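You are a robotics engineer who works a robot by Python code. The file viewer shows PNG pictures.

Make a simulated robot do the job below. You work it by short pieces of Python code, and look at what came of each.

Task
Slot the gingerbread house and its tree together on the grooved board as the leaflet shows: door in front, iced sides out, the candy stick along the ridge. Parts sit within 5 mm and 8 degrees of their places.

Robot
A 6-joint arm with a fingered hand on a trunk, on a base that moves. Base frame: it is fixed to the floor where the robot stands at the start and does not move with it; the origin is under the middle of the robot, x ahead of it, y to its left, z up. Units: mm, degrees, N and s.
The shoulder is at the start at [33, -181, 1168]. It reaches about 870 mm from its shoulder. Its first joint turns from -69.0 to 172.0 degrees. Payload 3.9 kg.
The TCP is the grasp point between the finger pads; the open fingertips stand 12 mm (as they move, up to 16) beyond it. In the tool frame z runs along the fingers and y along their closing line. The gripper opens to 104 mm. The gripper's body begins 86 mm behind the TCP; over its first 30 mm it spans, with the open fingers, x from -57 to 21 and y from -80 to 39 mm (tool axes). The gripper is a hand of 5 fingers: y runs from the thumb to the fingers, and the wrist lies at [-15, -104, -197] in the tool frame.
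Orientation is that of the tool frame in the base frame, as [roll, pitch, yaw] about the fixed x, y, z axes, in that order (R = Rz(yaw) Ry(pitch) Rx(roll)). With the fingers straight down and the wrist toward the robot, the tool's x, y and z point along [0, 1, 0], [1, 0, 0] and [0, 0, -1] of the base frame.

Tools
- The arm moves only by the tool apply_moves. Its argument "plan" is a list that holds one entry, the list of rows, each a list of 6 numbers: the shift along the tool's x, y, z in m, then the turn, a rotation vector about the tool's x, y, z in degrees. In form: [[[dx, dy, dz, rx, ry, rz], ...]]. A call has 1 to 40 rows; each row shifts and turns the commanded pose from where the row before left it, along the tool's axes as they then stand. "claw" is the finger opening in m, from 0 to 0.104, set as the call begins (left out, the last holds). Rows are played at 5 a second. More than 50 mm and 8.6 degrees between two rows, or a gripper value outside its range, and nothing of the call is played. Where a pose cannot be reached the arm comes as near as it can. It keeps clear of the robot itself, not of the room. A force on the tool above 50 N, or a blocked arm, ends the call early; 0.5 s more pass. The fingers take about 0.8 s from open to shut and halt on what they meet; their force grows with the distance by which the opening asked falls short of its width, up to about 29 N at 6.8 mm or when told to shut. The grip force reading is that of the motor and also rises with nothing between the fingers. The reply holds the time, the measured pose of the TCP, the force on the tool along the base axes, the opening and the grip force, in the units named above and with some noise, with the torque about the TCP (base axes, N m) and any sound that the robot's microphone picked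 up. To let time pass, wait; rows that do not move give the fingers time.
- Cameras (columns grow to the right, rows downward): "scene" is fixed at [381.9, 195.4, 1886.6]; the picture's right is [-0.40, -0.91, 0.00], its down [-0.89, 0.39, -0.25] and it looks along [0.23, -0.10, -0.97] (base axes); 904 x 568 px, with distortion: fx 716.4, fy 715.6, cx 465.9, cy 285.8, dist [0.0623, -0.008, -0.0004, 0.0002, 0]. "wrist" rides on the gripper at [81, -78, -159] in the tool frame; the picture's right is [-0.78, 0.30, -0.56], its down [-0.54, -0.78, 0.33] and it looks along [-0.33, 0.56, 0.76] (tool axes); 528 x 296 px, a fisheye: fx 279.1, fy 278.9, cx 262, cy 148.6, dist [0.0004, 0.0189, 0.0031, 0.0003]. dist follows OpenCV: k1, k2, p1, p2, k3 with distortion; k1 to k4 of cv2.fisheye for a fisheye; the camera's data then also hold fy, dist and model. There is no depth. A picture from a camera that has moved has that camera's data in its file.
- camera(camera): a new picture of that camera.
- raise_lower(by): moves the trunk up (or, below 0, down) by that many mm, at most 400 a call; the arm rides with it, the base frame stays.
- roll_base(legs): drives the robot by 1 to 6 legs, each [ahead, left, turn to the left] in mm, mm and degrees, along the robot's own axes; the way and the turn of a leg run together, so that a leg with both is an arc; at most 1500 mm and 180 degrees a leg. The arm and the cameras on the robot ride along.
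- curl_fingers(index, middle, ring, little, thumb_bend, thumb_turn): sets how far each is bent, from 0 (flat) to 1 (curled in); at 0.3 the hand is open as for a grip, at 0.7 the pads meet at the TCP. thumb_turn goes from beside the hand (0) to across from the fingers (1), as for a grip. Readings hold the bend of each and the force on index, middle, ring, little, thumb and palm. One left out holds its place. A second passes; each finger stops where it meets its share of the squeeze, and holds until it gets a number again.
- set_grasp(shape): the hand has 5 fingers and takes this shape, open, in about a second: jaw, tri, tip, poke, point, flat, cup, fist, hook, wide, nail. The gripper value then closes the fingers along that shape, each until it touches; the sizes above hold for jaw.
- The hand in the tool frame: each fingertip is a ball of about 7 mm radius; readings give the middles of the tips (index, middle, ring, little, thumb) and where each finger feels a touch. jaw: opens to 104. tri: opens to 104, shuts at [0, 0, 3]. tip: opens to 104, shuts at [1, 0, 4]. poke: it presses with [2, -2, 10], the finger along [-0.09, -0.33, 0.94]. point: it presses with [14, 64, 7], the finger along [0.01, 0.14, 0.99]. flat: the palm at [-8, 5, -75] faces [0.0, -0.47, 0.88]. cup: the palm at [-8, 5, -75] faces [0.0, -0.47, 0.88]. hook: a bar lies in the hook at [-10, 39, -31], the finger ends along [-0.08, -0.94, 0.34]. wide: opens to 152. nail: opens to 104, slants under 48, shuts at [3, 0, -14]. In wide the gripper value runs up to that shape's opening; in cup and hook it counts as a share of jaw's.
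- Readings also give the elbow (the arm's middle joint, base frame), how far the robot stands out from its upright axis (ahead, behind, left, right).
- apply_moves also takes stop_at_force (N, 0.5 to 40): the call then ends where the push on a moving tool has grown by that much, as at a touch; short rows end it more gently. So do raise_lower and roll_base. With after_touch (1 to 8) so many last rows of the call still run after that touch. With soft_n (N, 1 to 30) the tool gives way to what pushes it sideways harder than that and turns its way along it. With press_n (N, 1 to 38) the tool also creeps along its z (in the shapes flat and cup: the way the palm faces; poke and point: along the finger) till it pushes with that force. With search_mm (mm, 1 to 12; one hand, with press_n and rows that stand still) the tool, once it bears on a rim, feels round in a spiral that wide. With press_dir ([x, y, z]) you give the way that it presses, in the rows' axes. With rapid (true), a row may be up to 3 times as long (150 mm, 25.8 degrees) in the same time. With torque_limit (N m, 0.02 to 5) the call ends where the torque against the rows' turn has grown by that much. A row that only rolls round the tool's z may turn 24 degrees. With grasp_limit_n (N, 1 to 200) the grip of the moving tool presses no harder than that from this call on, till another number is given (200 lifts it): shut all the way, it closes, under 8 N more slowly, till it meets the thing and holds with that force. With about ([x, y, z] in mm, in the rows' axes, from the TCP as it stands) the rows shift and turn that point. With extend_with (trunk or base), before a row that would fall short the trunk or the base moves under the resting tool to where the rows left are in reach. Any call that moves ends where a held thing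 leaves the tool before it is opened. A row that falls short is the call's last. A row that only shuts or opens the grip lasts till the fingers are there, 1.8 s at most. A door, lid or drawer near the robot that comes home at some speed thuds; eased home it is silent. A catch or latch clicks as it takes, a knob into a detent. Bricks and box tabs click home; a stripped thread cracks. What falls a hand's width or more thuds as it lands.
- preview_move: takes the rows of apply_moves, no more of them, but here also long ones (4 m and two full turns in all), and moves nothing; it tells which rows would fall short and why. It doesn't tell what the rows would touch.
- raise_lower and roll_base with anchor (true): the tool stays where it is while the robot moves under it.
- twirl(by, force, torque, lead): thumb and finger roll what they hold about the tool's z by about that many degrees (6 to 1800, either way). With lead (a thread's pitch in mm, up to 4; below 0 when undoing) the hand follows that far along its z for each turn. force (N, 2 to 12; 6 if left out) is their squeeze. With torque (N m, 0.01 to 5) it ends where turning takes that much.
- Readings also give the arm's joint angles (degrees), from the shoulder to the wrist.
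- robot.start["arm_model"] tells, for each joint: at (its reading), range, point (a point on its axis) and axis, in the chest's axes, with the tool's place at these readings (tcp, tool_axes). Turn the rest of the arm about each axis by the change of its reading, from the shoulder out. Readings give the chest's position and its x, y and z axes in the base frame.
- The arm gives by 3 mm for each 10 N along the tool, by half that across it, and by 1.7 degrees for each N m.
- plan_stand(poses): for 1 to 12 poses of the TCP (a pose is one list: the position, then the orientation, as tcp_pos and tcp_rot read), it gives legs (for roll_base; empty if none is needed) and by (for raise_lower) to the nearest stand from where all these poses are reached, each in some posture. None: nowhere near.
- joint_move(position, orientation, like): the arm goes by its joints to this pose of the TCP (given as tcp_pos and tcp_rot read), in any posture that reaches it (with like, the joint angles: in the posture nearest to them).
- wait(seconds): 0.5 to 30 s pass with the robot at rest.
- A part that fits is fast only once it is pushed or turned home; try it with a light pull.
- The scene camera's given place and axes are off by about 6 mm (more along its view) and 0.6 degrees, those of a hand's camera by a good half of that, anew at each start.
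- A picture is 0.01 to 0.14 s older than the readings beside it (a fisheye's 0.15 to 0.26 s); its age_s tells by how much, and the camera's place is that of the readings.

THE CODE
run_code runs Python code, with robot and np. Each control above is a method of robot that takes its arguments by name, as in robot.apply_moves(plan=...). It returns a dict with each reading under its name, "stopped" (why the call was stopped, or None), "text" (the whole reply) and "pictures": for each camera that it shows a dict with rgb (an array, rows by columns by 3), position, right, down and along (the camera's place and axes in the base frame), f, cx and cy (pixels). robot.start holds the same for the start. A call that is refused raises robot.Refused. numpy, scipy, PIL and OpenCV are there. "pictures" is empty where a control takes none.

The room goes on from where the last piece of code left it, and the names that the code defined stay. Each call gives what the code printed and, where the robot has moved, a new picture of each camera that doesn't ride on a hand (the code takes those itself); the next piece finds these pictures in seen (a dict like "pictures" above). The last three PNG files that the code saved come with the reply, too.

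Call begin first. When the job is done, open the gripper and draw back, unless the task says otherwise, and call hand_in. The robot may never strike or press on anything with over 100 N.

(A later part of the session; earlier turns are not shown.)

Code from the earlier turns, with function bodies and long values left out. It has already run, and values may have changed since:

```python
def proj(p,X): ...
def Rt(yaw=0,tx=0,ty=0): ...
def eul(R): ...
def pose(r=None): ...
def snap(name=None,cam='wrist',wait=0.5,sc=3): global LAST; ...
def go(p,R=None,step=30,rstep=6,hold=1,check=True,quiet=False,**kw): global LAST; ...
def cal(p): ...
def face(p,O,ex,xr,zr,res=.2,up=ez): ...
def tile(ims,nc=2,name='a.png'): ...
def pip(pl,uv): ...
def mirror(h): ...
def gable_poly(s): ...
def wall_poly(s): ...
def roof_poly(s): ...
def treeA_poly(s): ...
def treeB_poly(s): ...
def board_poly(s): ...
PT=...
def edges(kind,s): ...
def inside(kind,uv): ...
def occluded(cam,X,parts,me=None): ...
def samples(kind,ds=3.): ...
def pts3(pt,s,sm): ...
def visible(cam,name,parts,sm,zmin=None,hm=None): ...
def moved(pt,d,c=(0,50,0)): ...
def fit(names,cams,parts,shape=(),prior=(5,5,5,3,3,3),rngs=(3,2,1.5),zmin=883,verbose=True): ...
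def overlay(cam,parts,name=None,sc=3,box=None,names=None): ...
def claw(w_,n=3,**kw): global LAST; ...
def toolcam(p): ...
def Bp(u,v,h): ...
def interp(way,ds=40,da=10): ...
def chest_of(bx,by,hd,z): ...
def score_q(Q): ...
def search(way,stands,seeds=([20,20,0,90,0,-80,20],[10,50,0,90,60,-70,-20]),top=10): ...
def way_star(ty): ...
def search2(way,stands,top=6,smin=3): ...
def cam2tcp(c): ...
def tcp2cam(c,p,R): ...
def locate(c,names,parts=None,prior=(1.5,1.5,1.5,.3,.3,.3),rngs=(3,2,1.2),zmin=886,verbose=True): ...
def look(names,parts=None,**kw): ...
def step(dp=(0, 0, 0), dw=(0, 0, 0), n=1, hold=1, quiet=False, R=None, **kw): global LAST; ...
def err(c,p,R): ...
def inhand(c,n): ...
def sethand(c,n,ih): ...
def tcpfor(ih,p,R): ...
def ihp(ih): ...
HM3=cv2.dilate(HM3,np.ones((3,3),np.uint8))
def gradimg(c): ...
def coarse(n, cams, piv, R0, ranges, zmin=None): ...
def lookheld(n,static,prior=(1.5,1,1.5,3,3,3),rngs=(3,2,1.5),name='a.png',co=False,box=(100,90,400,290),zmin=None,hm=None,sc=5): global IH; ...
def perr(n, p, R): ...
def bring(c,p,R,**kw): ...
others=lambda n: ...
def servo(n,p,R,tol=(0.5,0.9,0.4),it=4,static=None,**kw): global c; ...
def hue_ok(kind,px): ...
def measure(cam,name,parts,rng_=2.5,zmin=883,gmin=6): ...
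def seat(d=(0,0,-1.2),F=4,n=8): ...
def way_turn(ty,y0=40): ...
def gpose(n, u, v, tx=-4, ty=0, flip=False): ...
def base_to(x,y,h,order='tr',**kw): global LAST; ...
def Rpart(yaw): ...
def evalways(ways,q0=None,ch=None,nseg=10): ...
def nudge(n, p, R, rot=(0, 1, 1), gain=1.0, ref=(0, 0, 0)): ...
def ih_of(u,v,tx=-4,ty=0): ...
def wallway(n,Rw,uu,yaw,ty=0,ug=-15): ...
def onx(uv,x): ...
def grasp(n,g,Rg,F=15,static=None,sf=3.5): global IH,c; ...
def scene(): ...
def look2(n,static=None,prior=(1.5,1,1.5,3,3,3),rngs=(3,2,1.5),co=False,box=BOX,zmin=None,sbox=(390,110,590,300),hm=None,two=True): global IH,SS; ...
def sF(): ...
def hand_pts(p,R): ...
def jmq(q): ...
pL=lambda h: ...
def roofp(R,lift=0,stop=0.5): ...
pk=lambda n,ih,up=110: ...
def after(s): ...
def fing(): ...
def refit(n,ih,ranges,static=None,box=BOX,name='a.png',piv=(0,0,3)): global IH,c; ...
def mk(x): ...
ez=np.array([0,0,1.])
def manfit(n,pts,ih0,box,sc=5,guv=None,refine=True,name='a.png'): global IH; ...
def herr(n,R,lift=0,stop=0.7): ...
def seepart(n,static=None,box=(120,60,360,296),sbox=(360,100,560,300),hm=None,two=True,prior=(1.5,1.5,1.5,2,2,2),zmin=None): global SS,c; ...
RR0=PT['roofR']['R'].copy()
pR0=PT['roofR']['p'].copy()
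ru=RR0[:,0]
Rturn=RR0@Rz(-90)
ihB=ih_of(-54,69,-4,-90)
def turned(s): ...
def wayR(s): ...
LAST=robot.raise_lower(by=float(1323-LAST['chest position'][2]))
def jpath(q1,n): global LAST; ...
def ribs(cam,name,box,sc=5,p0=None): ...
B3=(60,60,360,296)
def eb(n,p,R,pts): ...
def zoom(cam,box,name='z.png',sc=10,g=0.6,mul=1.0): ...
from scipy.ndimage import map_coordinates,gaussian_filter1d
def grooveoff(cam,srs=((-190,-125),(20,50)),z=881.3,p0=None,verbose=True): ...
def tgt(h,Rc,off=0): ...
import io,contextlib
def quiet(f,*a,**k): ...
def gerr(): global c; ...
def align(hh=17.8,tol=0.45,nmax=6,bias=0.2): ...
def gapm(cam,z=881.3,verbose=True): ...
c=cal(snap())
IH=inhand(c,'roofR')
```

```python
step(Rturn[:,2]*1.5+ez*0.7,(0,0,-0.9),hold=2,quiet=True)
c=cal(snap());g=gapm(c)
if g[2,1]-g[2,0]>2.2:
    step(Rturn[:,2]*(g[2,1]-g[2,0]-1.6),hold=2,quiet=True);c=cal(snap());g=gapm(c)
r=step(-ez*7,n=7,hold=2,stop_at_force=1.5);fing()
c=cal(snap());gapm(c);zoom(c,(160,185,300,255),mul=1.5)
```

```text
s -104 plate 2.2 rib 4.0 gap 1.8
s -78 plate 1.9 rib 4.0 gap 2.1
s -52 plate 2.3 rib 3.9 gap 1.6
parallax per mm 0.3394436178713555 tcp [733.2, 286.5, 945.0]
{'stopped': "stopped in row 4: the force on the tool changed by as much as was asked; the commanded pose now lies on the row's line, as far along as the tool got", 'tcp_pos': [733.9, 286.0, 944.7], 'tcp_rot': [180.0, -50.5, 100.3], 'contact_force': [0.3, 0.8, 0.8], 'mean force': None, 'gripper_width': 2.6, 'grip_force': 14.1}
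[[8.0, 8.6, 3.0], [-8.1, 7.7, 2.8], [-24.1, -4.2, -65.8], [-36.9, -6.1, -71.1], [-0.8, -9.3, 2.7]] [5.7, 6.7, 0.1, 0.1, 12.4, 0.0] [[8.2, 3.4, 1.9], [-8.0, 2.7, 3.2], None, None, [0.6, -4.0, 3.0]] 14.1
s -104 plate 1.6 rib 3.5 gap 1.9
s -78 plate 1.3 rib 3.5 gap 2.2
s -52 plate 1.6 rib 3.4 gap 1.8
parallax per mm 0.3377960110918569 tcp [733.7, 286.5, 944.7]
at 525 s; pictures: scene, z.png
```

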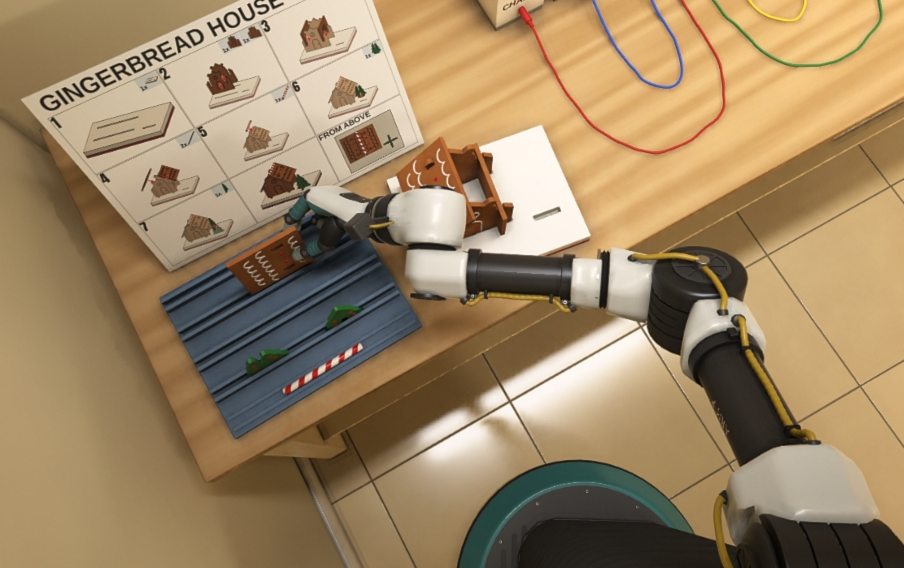

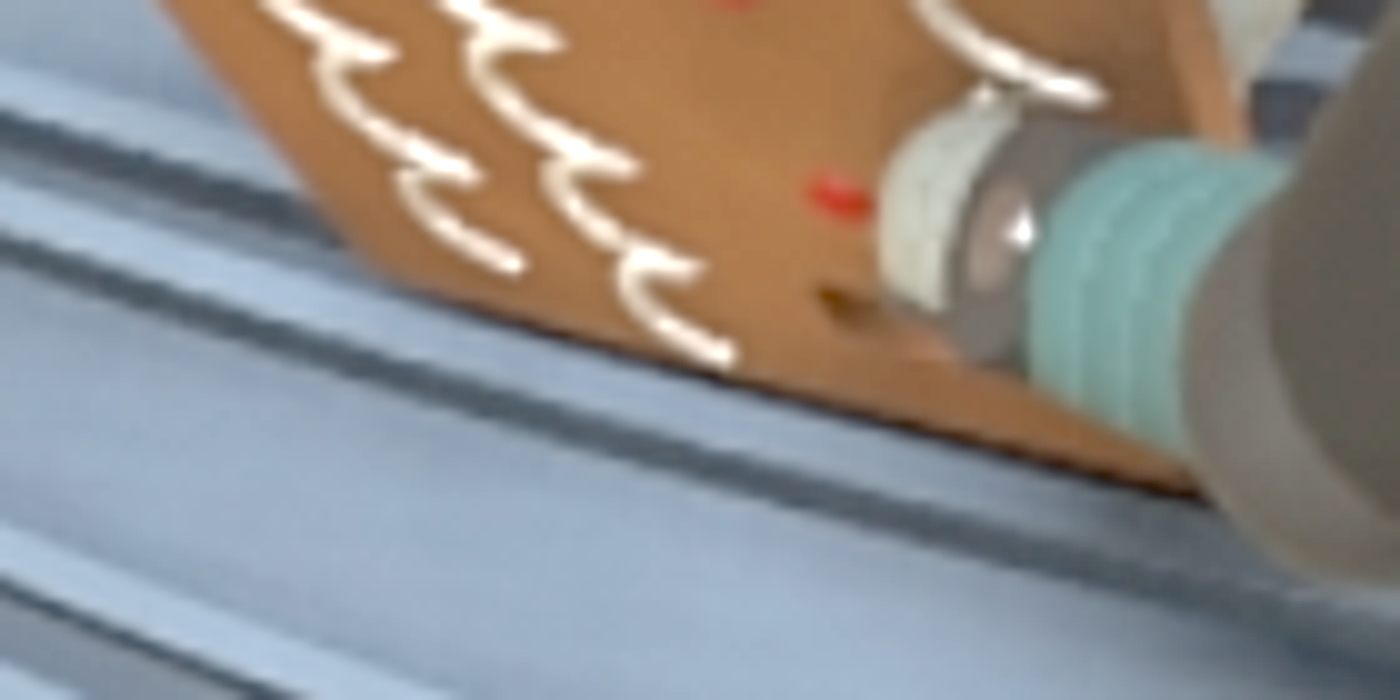

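```python
step(ez*1.5,hold=1,quiet=True)
step(Rturn[:,2]*1.0,hold=2,quiet=True)
c=cal(snap());g=gapm(c);zoom(c,(160,185,300,255),'b.png',mul=1.5)
r=step(-ez*8,n=8,hold=2,stop_at_force=1.8);fing()
c=cal(snap());gapm(c);zoom(c,(160,185,300,255),mul=1.5)
```

```text
s -104 plate 3.5 rib 5.2 gap 1.7
s -78 plate 3.2 rib 5.1 gap 1.9
s -52 plate 3.5 rib 5.1 gap 1.6
parallax per mm 0.3436279913377684 tcp [732.0, 285.7, 945.2]
{'stopped': "stopped in row 5: the force on the tool changed by as much as was asked; the commanded pose now lies on the row's line, as far along as the tool got", 'tcp_pos': [732.4, 286.2, 944.7], 'tcp_rot': [179.8, -50.6, 100.4], 'contact_force': [-0.9, 0.3, 0.6], 'mean force': None, 'gripper_width': 2.2, 'grip_force': 13.9}
[[8.0, 8.6, 3.0], [-8.1, 7.7, 2.8], [-24.1, -4.2, -65.8], [-36.9, -6.1, -71.1], [-0.8, -9.3, 2.7]] [5.8, 6.8, 0.0, 0.0, 12.5, 0.0] [[7.9, 4.1, 2.9], [-7.8, 3.2, 3.1], None, None, [0.3, -3.3, 2.9]] 13.9
s -104 plate 2.4 rib 4.1 gap 1.7
s -78 plate 2.0 rib 4.0 gap 2.0
s -52 plate 2.3 rib 4.0 gap 1.7
parallax per mm 0.34247041062147343 tcp [732.3, 286.2, 944.7]
at 529 s; pictures: scene, b.png, z.png
```

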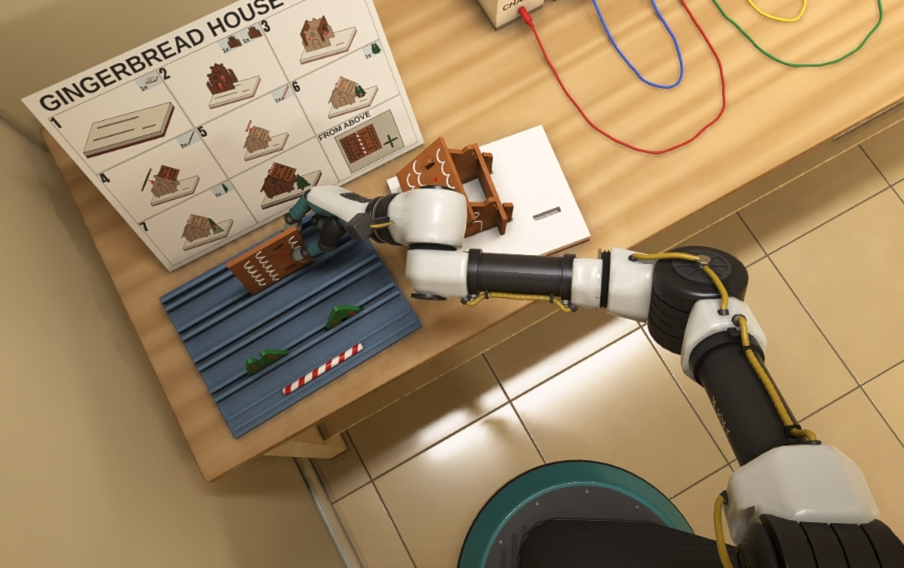

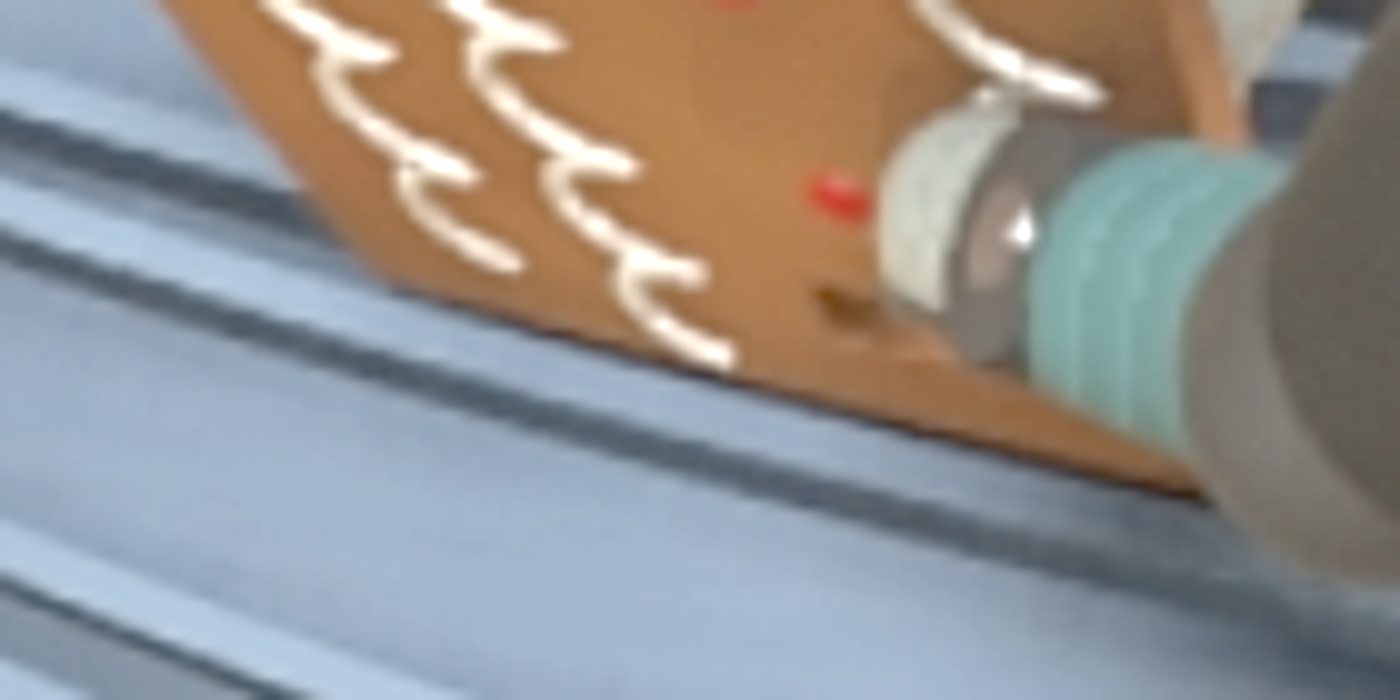

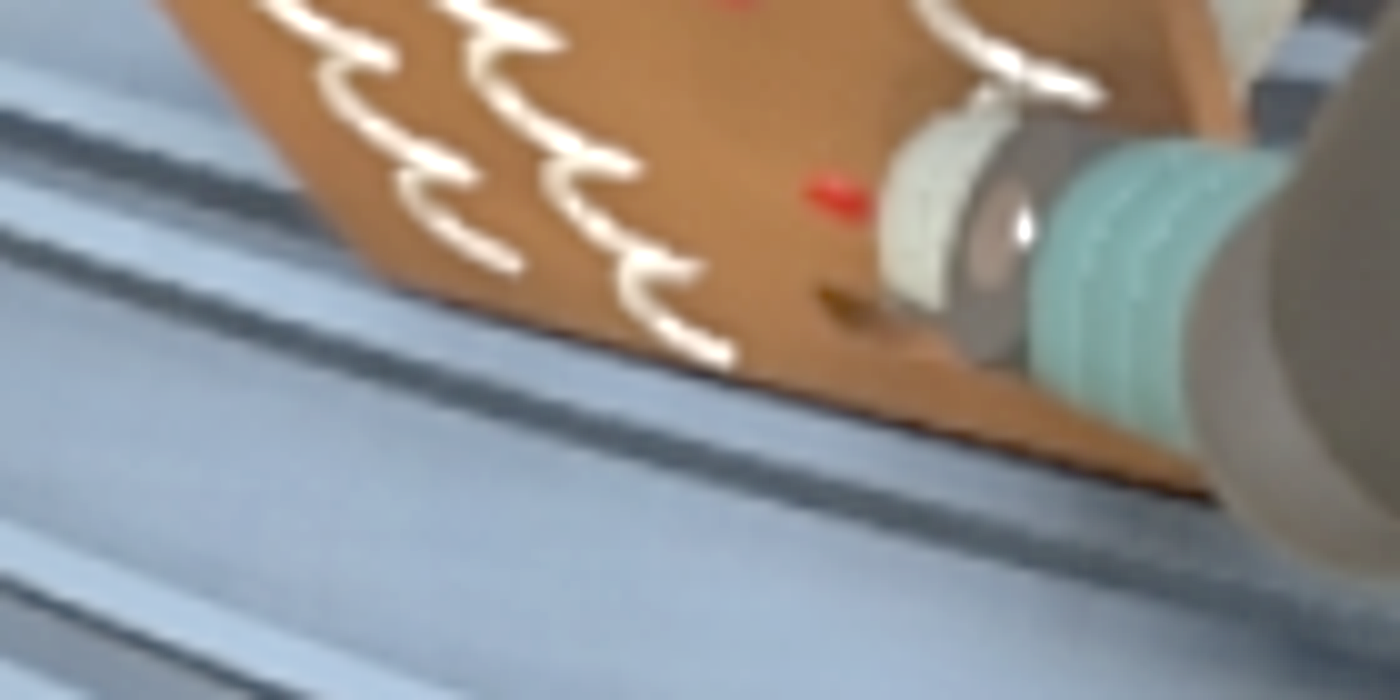

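```python
def gprof(cam,z=881.3,show_=False):
    rgb=(cam['rgb'].astype(float)/255)**2.2;offs=np.arange(-6,14,0.1);n_=RR0[:,2];out=[]
    for s0,s1 in ((-100,-84),(-78,-62),(-56,-40),(-38,-28)):
        ss=np.arange(s0,s1,.5);X=(pR0+ez*(z-pR0[2]))[None,None]+ru[None,None]*ss[:,None,None]+n_[None,None]*offs[None,:,None]
        uv=proj(cam,X.reshape(-1,3));I=np.array([map_coordinates(rgb[...,k],[uv[:,1],uv[:,0]],order=1,mode='nearest').reshape(len(ss),-1).mean(0) for k in range(3)])
        d=gaussian_filter1d(I[2],4,order=1);m=(offs>7);e=offs[m][np.argmin(d[m])]
        P=I[:,(offs>e-12)&(offs<e-10)].mean(1);Q=I[:,(offs>e-3.6)&(offs<e-2.2)].mean(1)
        m=(offs>e-10)&(offs<e-3);ab=np.linalg.lstsq(np.c_[P,Q],I[:,m],rcond=None)[0]
        pe=e-10+ab[0].sum()*0.1;re=e-3-ab[1].sum()*0.1
        out.append((pe-e,re-e));print('s',s0,'outer %.1f plate edge %.2f rib edge %.2f gap %.2f'%(e,pe-e,re-e,re-pe))
        if show_: print((I[:,::5]**(1/2.2)*255).round().astype(int)[:,8:])
    return np.array(out)
gprof(c,show_=True);
```

```text
s -100 outer 9.5 plate edge -7.81 rib edge -4.95 gap 2.86
[[ 89  80  76  74  73  72  70  64  55  44  36  37  48  61  70  74  74  74  74  74  75  74  69  59  47  36  29  27  27  29  36  47]
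 [ 63  51  46  44  44  44  43  41  36  30  28  36  53  70  82  88  89  89  89  89  90  88  82  71  57  44  37  34  33  36  45  57]
 [ 46  32  26  24  24  25  26  25  24  22  27  41  62  82  96 103 106 107 107 107 107 104  96  83  67  53  44  41  41  44  54  68]]
s -78 outer 9.5 plate edge -6.18 rib edge -5.76 gap 0.41
[[ 82  92 109 123 130 128 117  95  69  47  32  34  47  61  71  75  76  75  76  76  77  76  71  60  47  35  30  28  27  29  37  48]
 [ 52  66  86 102 110 109  99  79  55  35  26  35  53  70  83  89  91  91  91  92  92  90  84  72  57  44  37  34  34  37  45  59]
 [ 33  50  72  88  96  96  87  68  45  29  25  39  62  83  98 106 109 109 110 110 110 107  99  85  68  53  44  41  41  44  54  69]]
s -56 outer 9.5 plate edge -7.40 rib edge -5.04 gap 2.35
[[70 69 69 69 69 68 65 60 51 38 27 27 38 50 58 62 63 63 64 65 66 66 62 53 42 32 28 27 26 28 35 46]
 [40 39 39 40 40 40 40 37 32 24 19 27 42 57 68 73 74 75 75 77 77 77 72 62 50 39 34 32 32 34 42 54]
 [21 21 21 21 21 22 23 23 21 17 17 30 49 67 79 86 88 89 90 91 91 89 83 72 58 46 40 38 38 40 50 64]]
s -38 outer 9.9 plate edge -7.43 rib edge -4.87 gap 2.57
[[56 56 57 59 60 59 57 52 43 33 23 19 24 33 39 41 42 43 44 46 47 48 47 43 38 32 28 26 25 25 29 39]
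 [47 41 37 35 35 34 34 31 26 19 14 16 25 37 45 48 49 50 51 53 54 55 54 50 45 39 34 32 31 31 35 46]
 [35 28 22 19 17 17 18 17 15 11 11 17 28 42 51 55 57 58 60 62 63 63 62 57 51 45 39 37 36 37 42 54]]
at 529 s; pictures: none, as the robot has not moved
```

```python
step(ez*2,hold=1,quiet=True)
step(Rturn[:,2]*1.2,hold=2,quiet=True)
c=cal(snap());g=gprof(c);zoom(c,(160,185,300,255),'b.png',mul=1.5)
r=step(-ez*9,n=9,hold=2,stop_at_force=1.8);fing()
c=cal(snap());gprof(c);zoom(c,(160,185,300,255),mul=1.5)
```

```text
s -100 outer 9.2 plate edge -7.79 rib edge -4.84 gap 2.95
s -78 outer 9.2 plate edge -5.03 rib edge -6.16 gap -1.13
s -56 outer 9.1 plate edge -6.85 rib edge -5.04 gap 1.80
s -38 outer 9.2 plate edge -6.03 rib edge -4.00 gap 2.04
{'stopped': None, 'tcp_pos': [733.3, 284.9, 937.0], 'tcp_rot': [180.0, -50.5, 100.4], 'contact_force': [-0.6, 0.3, -0.2], 'mean force': [-0.02, -0.22, -0.87], 'gripper_width': 2.2, 'grip_force': 14.1}
[[8.0, 8.6, 3.0], [-8.1, 7.7, 2.8], [-24.1, -4.2, -65.8], [-36.9, -6.1, -71.1], [-0.8, -9.3, 2.7]] [5.9, 6.5, 0.0, 0.1, 12.5, 0.0] [[7.9, 4.2, 2.8], [-7.5, 2.7, 4.1], None, None, [-0.1, -2.7, 3.4]] 14.1
s -100 outer 9.5 plate edge -8.34 rib edge -4.37 gap 3.97
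s -78 outer 9.5 plate edge -4.91 rib edge -6.08 gap -1.17
s -56 outer 9.5 plate edge -7.03 rib edge -4.87 gap 2.17
s -38 outer 9.7 plate edge -6.71 rib edge -3.58 gap 3.13
at 534 s; pictures: scene, b.png, z.png
```

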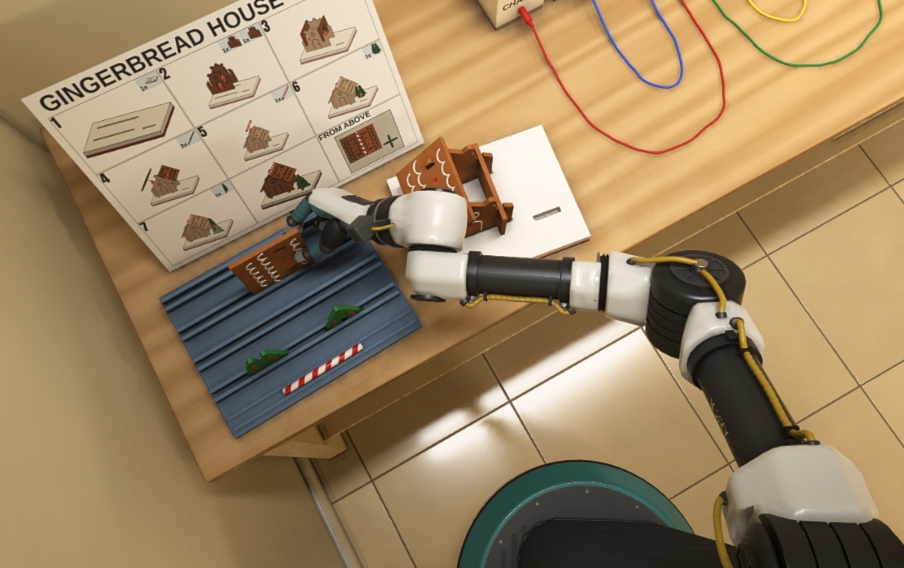

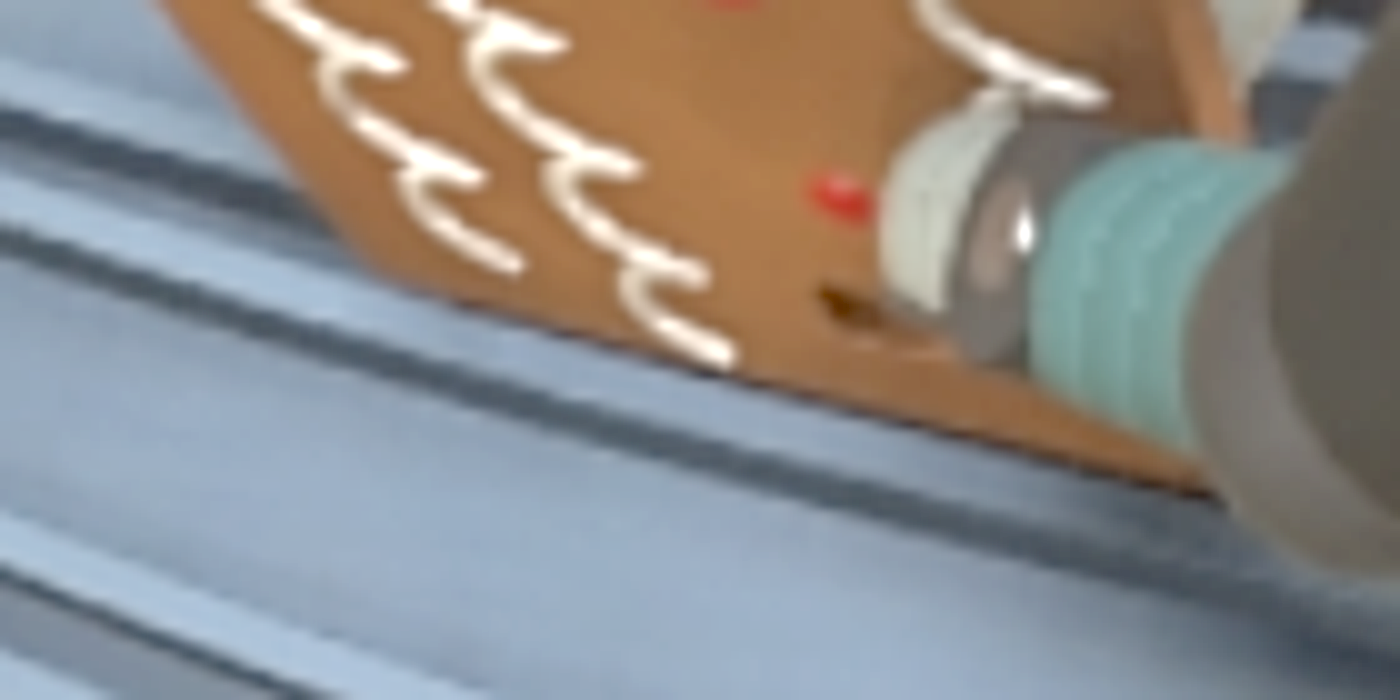

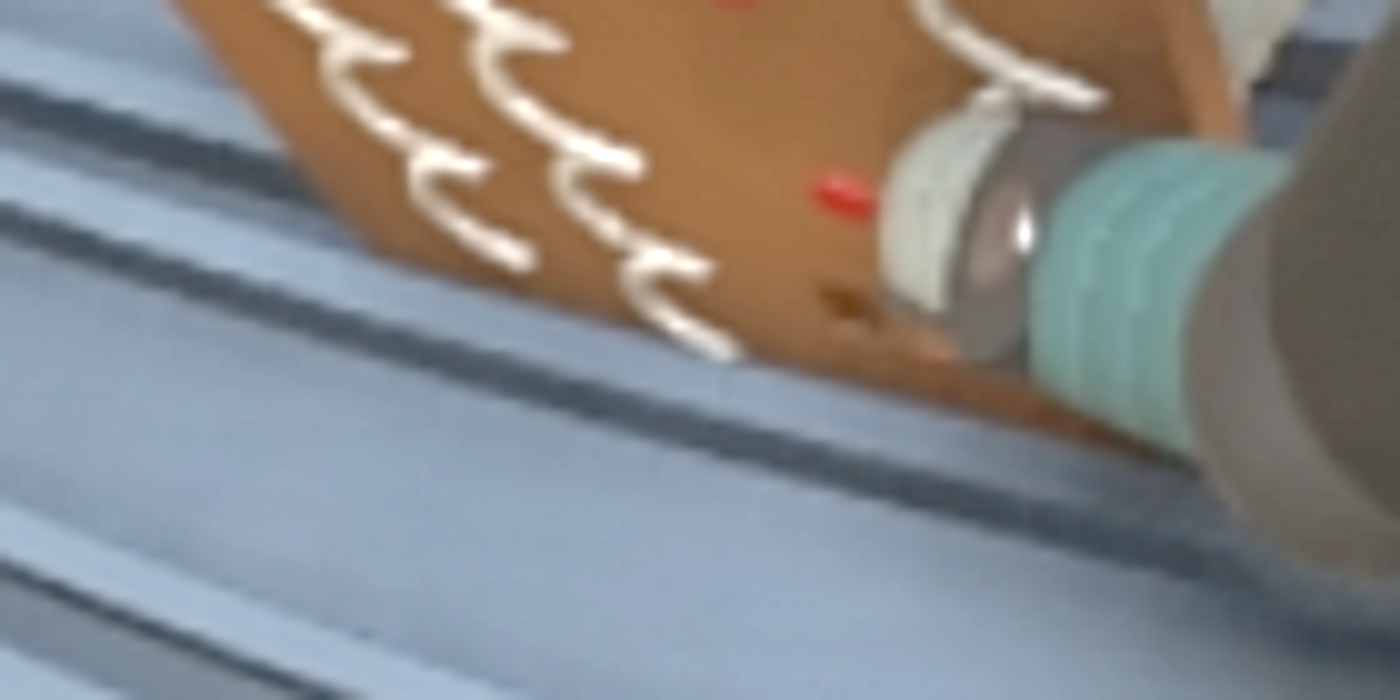

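```python
r=step(-ez*9,n=8,hold=2,stop_at_force=2.5);fing()
c=cal(snap());c['hm']=HM3;sethand(c,'roofR',IH)
fit(['roofR'],[c],PT,prior=(1.5,1,1.5,3,3,3),zmin=890,rngs=(3,2,1.5));IH=inhand(c,'roofR');ihp(IH)
eb('roofR',turned(60),Rturn,[(61.5,0,0),(61.5,99,0),(-61.5,99,0)]);overlay(c,PT,'a.png',5,B3);
```

```text
{'stopped': None, 'tcp_pos': [730.3, 286.1, 929.7], 'tcp_rot': [179.8, -50.5, 100.5], 'contact_force': [0.2, 0.1, 1.5], 'mean force': [-0.02, 0.13, 0.41], 'gripper_width': 2.1, 'grip_force': 13.4}
[[8.6, 8.6, 3.1], [-8.1, 7.7, 2.8], [-24.1, -4.2, -65.8], [-36.9, -6.1, -71.1], [-0.8, -9.3, 2.7]] [6.0, 6.9, 0.1, 0.0, 13.0, 0.0] [[9.0, 4.3, 2.8], [-7.8, 3.0, 3.6], None, None, [0.1, -3.0, 3.1]] 13.4
n 116 med 0.23
  roofR d [ 0.55 -0.42 -0.72  0.54  1.27  1.43] sd [0.5  0.59 0.5  0.26 0.28 0.35]
inhand [54.9   3.29 65.68] rot [-2.59 39.37  2.13]
(61.5, 0, 0) [-3.05  4.2   1.73]
(61.5, 99, 0) [-3.21  4.19  3.3 ]
(-61.5, 99, 0) [-3.18  4.04  0.77]
at 537 s; pictures: scene, a.png
```

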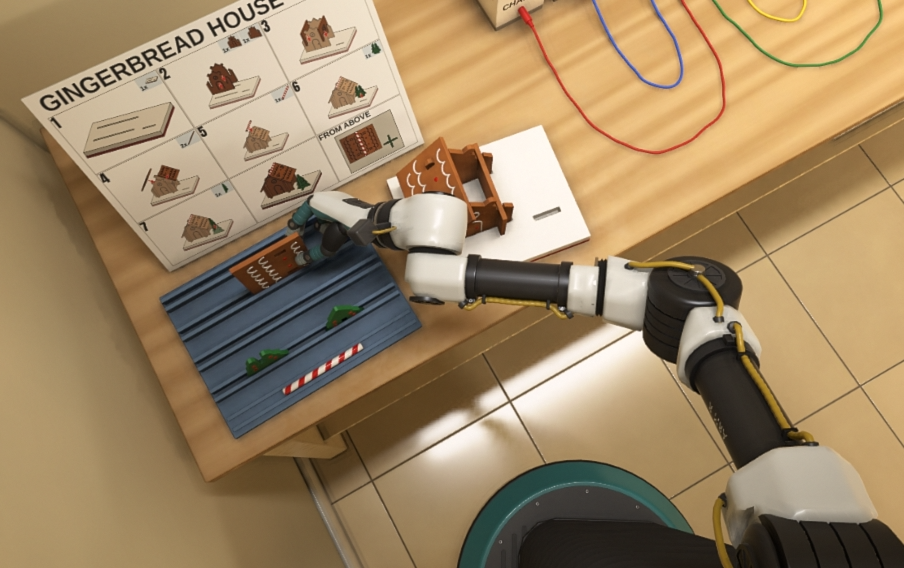

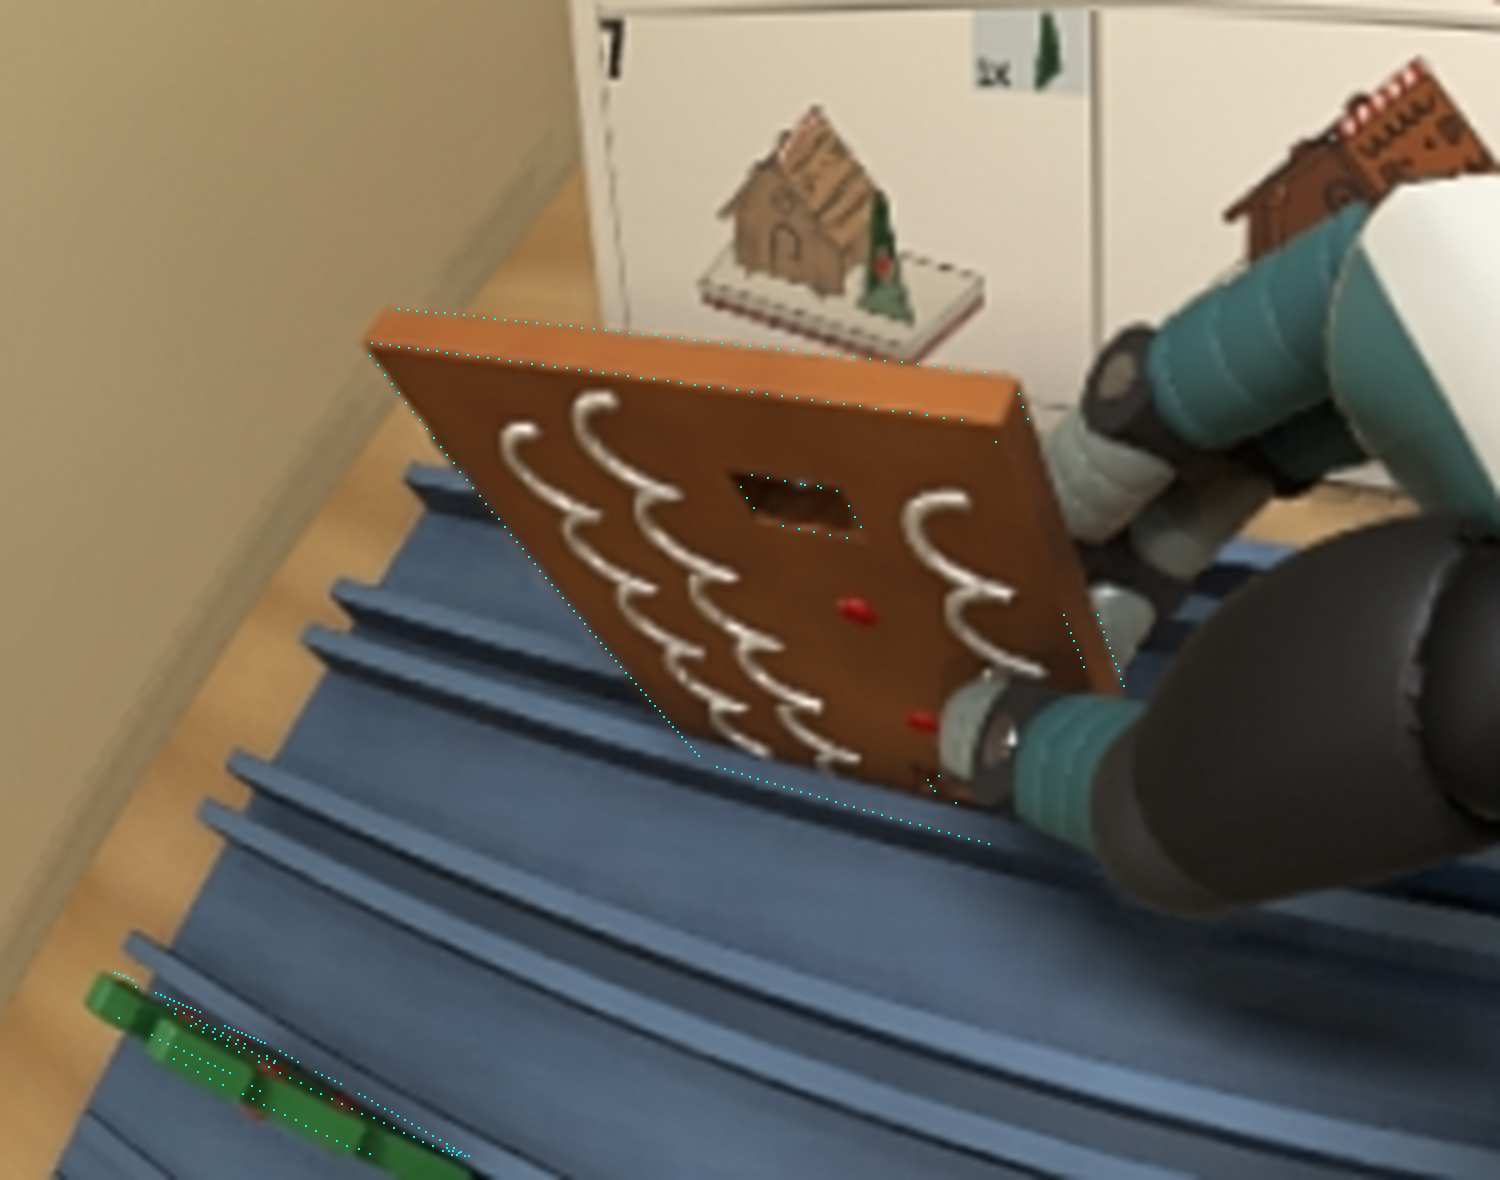

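```python
r=step(-ez*1.5,n=3,hold=2,stop_at_force=2)
LAST=robot.apply_moves(plan=[[[0]*6]*3],grasp_limit_n=5);fing()
claw(12,n=3);claw(30,n=3)
pr,Rr=pose()
r=step(-Rr[:,2]*42,n=6,hold=1,stop_at_force=3);assert not r['stopped']
d,Rd=tcpfor(ihB,turned(60)+Rturn[:,1]*2.5,Rturn)
go(d+ez*45+ru*25,Rt(8,-4,20),step=15,hold=0,quiet=True)
go(d+ez*35,Rd,step=15,hold=2)
c=look(others('roofR'));SS=scene()
PT['roofR'].update(p=turned(60)+Rturn[:,1]*3+ez*1.5,R=Rturn.copy())
fit(['roofR'],[c,SS],PT,prior=(1,3,1,0.5,3,0.5),zmin=886,rngs=(4,3,2,1.5));perr('roofR',turned(60),Rturn)
overlay(c,PT,'a.png',5,B3);overlay(SS,PT,'b.png',8,(200,200,340,320));
```

```text
{'stopped': "stopped in row 4: the force on the tool changed by as much as was asked; the commanded pose now lies on the row's line, as far along as the tool got", 'tcp_pos': [733.2, 285.4, 929.9], 'tcp_rot': [179.8, -50.5, 100.5], 'contact_force': [-1.9, 0.0, 1.3], 'mean force': None, 'gripper_width': 2.1, 'grip_force': 14.3}
[[8.9, 9.3, 4.1], [-8.2, 9.2, 3.8], [-24.1, -4.2, -65.8], [-36.9, -6.1, -71.1], [-0.4, -9.3, 3.3]] [2.6, 2.7, 0.1, 0.1, 5.4, 0.0] [[9.1, 4.5, 4.3], [-8.6, 3.1, 4.0], None, None, [-0.2, -2.7, 2.6]] 5.6
w 13.4 F 0.0 [0.0, 0.0, 0.1, 0.1, 0.0, 0.0] [[8.8, 13.5, 3.3], [-8.6, 13.6, 4.2], [-24.7, -5.8, -58.1], [-36.3, -7.4, -62.9], [1.0, -13.7, 2.9]] [0.5, -0.1, -0.3] None
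w 30.2 F 0.0 [0.0, 0.0, 0.0, 0.0, 0.0, 0.0] [[8.9, 22.7, 4.4], [-8.3, 21.9, 4.3], [-25.0, -7.3, -55.1], [-35.9, -8.6, -61.5], [-0.5, -23.7, 3.4]] [-0.2, 0.3, 0.7] None
{'stopped': None, 'tcp_pos': [737.9, 252.8, 955.4], 'tcp_rot': [179.8, -50.5, 100.5], 'contact_force': [0.3, 0.8, 0.3], 'mean force': None, 'gripper_width': 30.2, 'grip_force': 0.0}
{'clock': 548.1, 'stopped': None, 'tcp_pos': [727.1, 304.0, 1019.7], 'tcp_rot': [175.8, 0.1, 98.5], 'contact_force': [-0.1, -0.2, -0.1], 'gripper_width': 30.2, 'grip_force': 0.1, 'joint angles': [27.4, 31.6, 0.0, 84.7, -1.9, -85.9, 47.9]}
locate n 170 med 0.18 d [-0.84  0.09 -0.24  0.05 -0.03  0.01] tcp [ 727.76  303.91 1019.82] vs read [-0.04  0.81 -0.28] [-0.07 -0.01 -0.05]
n 121 med 0.17
  roofR d [ 0.23  2.83 -1.63 -0.18  0.84  0.15] sd [0.73 0.16 0.31 0.27 0.44 0.22]
part err uvn [-1.14  5.83 -1.48] rot [-0.18  0.84  0.15]
at 549 s; pictures: scene, a.png, b.png
```

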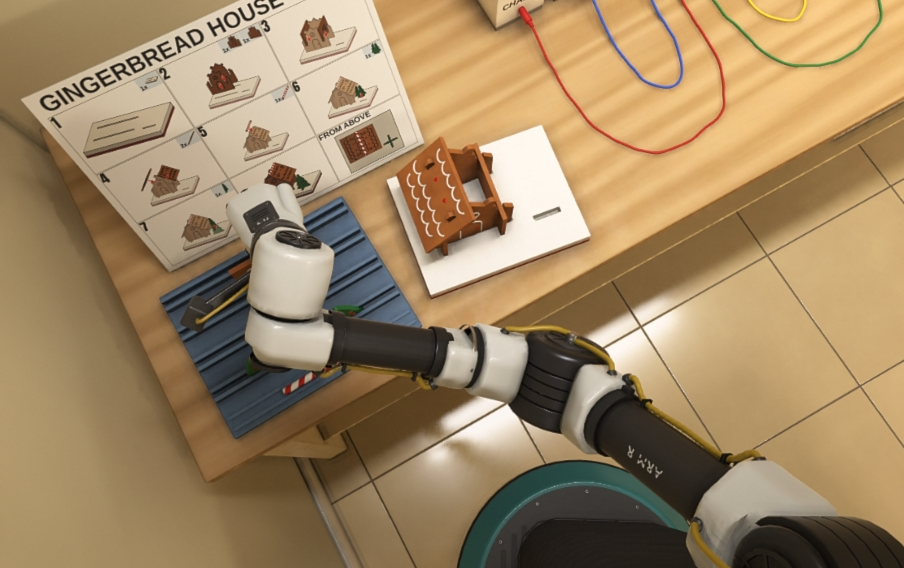

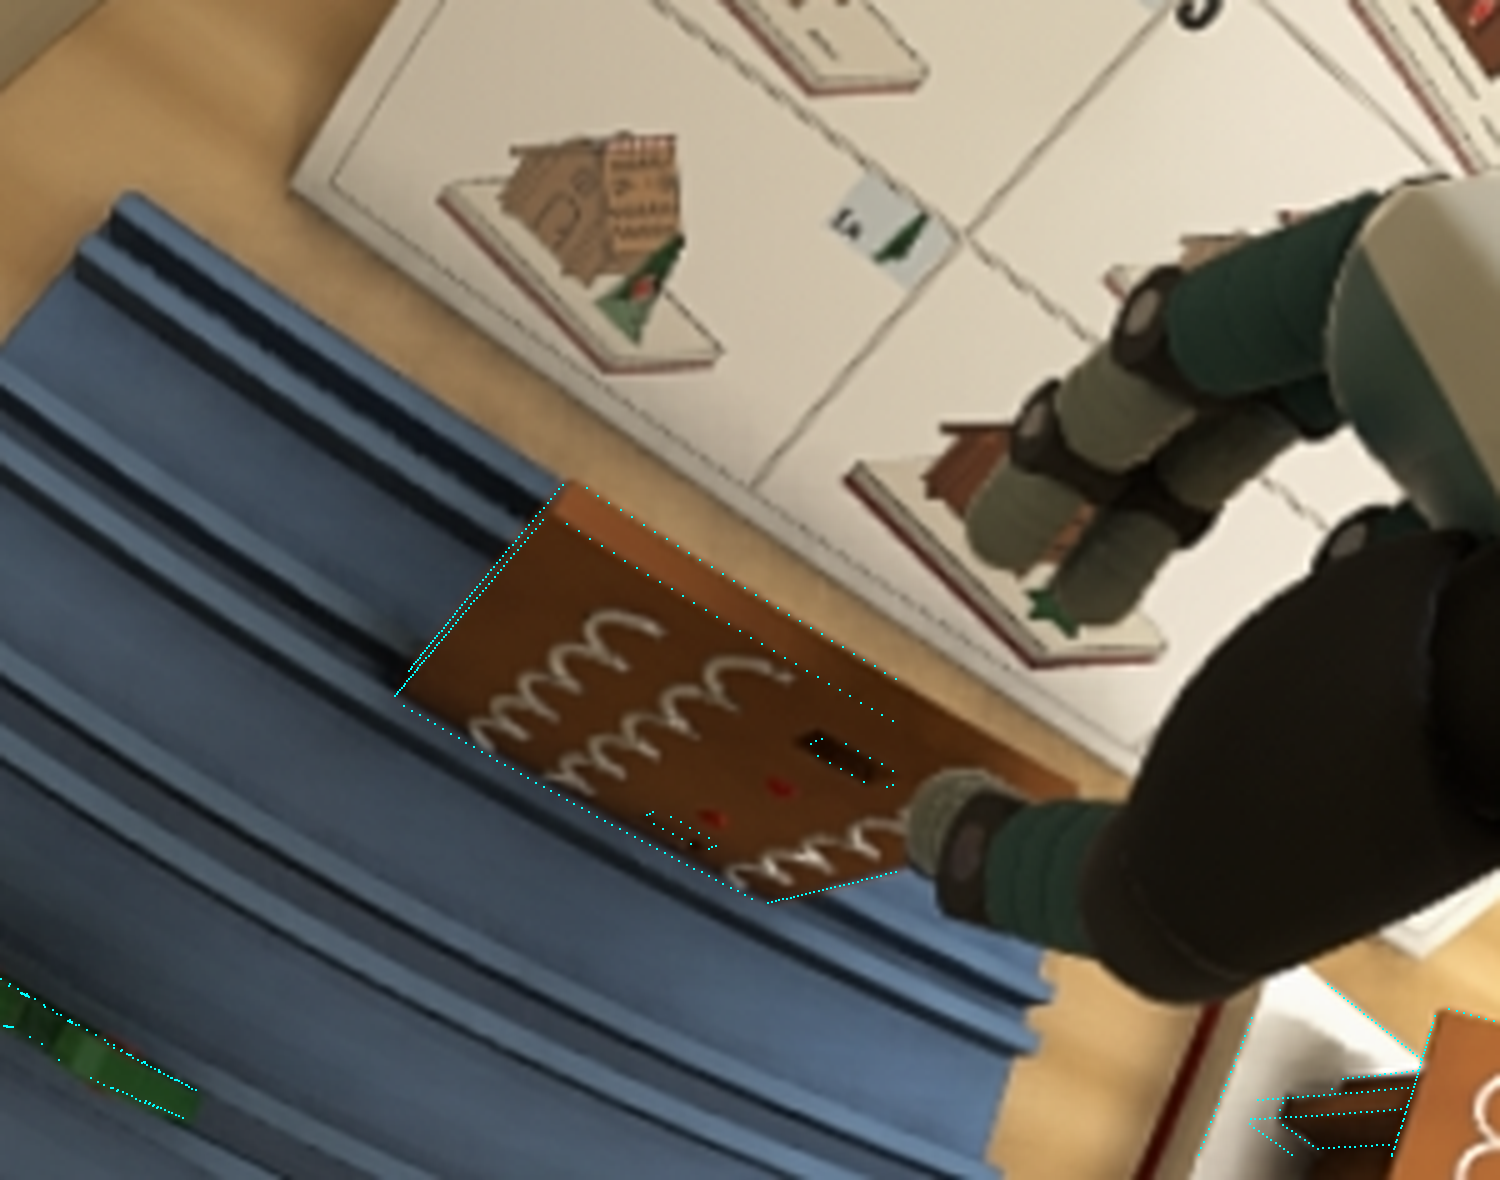

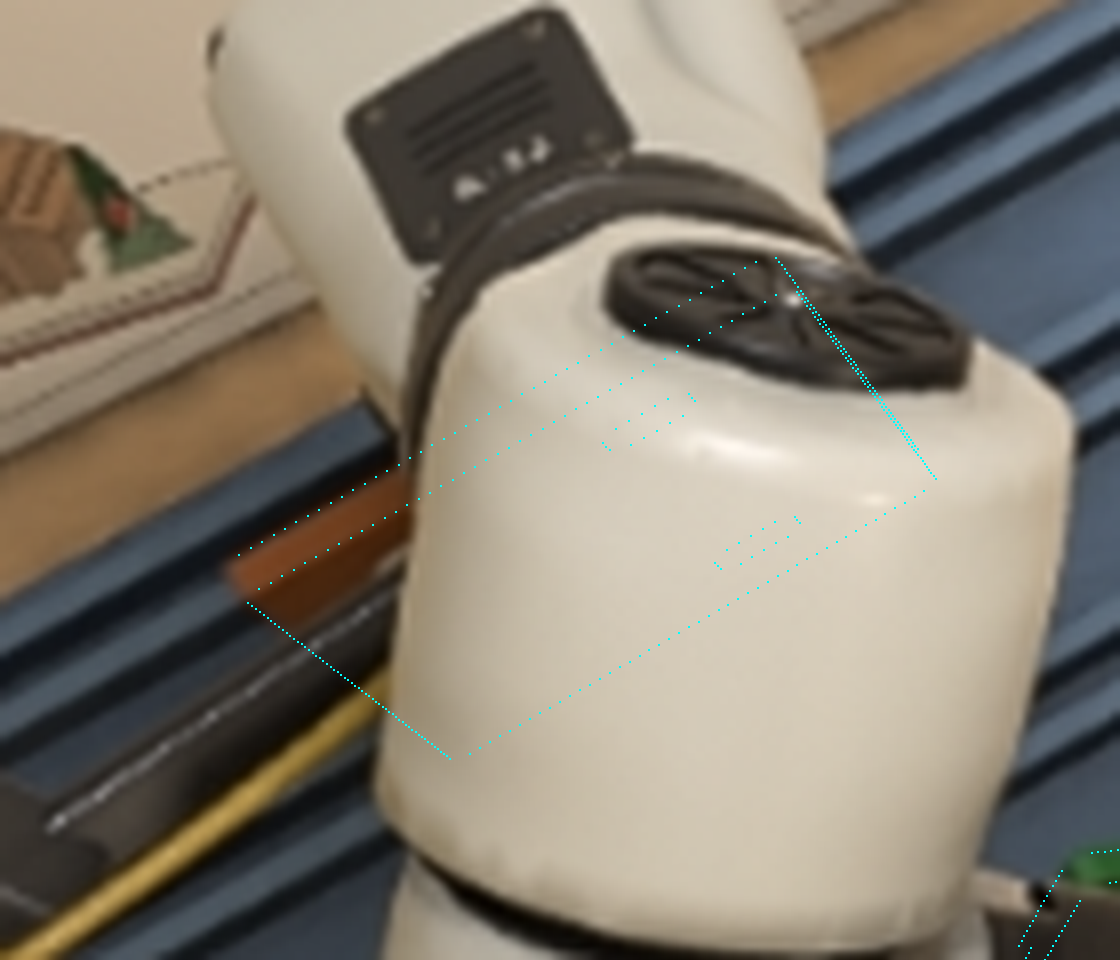

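```python
d,Rd=tcpfor(ih_of(-54.3,68,-3,-90),PT['roofR']['p'],PT['roofR']['R']);print(d,eul(Rd))
claw(24,n=2)
grasp('roofR',d,Rd,F=14);fing()
c=lookheld('roofR',others('roofR'),box=B3,zmin=890)
def gloc(n):
    tips=np.array(LAST['fingertips'],float)
    print('tips on part',[np.round(IH[1].T@(tips[i]-IH[0]),1).tolist() for i in (0,1,4)])
gloc('roofR')
```

```text
[729.   302.12 985.57] [175.96   0.15  98.37]
w 22.5 F 0.0 [0.0, 0.0, 0.0, 0.0, 0.0, 0.1] [[8.6, 19.5, 3.6], [-9.3, 18.6, 3.9], [-24.8, -7.6, -56.2], [-35.9, -8.6, -61.5], [-1.0, -20.2, 3.2]] [0.2, 0.2, 0.6] None
{'stopped': None, 'tcp_pos': [728.6, 302.7, 984.4], 'tcp_rot': [175.8, 0.0, 98.5], 'contact_force': [-0.5, -0.7, -1.2], 'mean force': [-0.01, 0.08, 0.39], 'gripper_width': 22.6, 'grip_force': 0.0}
[0.1, 0.1, 0.1, 0.0, 0.1, 0.0]
locate n 243 med 0.23 d [-0.2   0.16 -0.35 -0.14 -0.06 -0.08] tcp [728.64 302.77 985.28] vs read [ 0.24 -0.03  0.78] [ 0.04 -0.18 -0.04]
[ 0.36 -0.65  0.3 ] [-0.2   0.32 -0.1 ]
w 11.4 F 0.2 [0.1, 0.0, 0.0, 0.0, 0.0, 0.0] [[8.7, 13.2, 3.7], [-9.1, 12.9, 4.1], [-24.8, -7.6, -56.2], [-35.9, -8.6, -61.5], [-0.1, -12.7, 2.7]] [-0.3, 0.1, -0.3] None
w 0.8 F 13.6 [7.0, 6.9, 0.0, 0.0, 13.8, 0.0] [[8.4, 8.9, 4.0], [-8.3, 8.9, 3.8], [-25.8, -7.0, -62.8], [-35.4, -7.5, -69.0], [0.0, -8.2, 3.0]] [0.0, 0.1, -0.1] None
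locate n 165 med 0.2 d [-0.23  1.19  0.95 -0.15 -0.08  0.05] tcp [728.92 301.69 984.04] vs read [ 0.52 -1.01 -0.46] [-0.07 -0.18  0.04]
inhand [68.35 -2.21 55.27] rot [ 2.48 89.91  2.75]
[[8.4, 8.9, 4.0], [-8.3, 8.9, 3.8], [-25.1, -5.8, -65.4], [-36.6, -6.0, -69.6], [0.0, -8.2, 3.0]] [7.0, 6.9, 0.1, 0.1, 13.8, 0.0] [[9.7, 3.8, 4.5], [-8.5, 4.1, 3.1], None, None, [-0.6, -2.6, 2.5]] 14.5
locate n 174 med 0.2 d [-0.26  1.29  0.93 -0.17 -0.09  0.04] tcp [728.9  301.68 984.03] vs read [ 0.5  -1.02 -0.47] [-0.06 -0.2   0.04]
n 83 med 0.16
  roofR d [ 0.43  1.1  -0.68  0.01  0.19  0.28] sd [1.18 0.16 0.39 0.36 0.71 0.23]
inhand [67.24 -1.56 55.98] rot [ 2.33 89.63  2.6 ]
tips on part [[-52.1, 59.1, -7.8], [-52.2, 75.8, -7.8], [-52.1, 67.6, 9.3]]
at 556 s; pictures: scene, a.png
```

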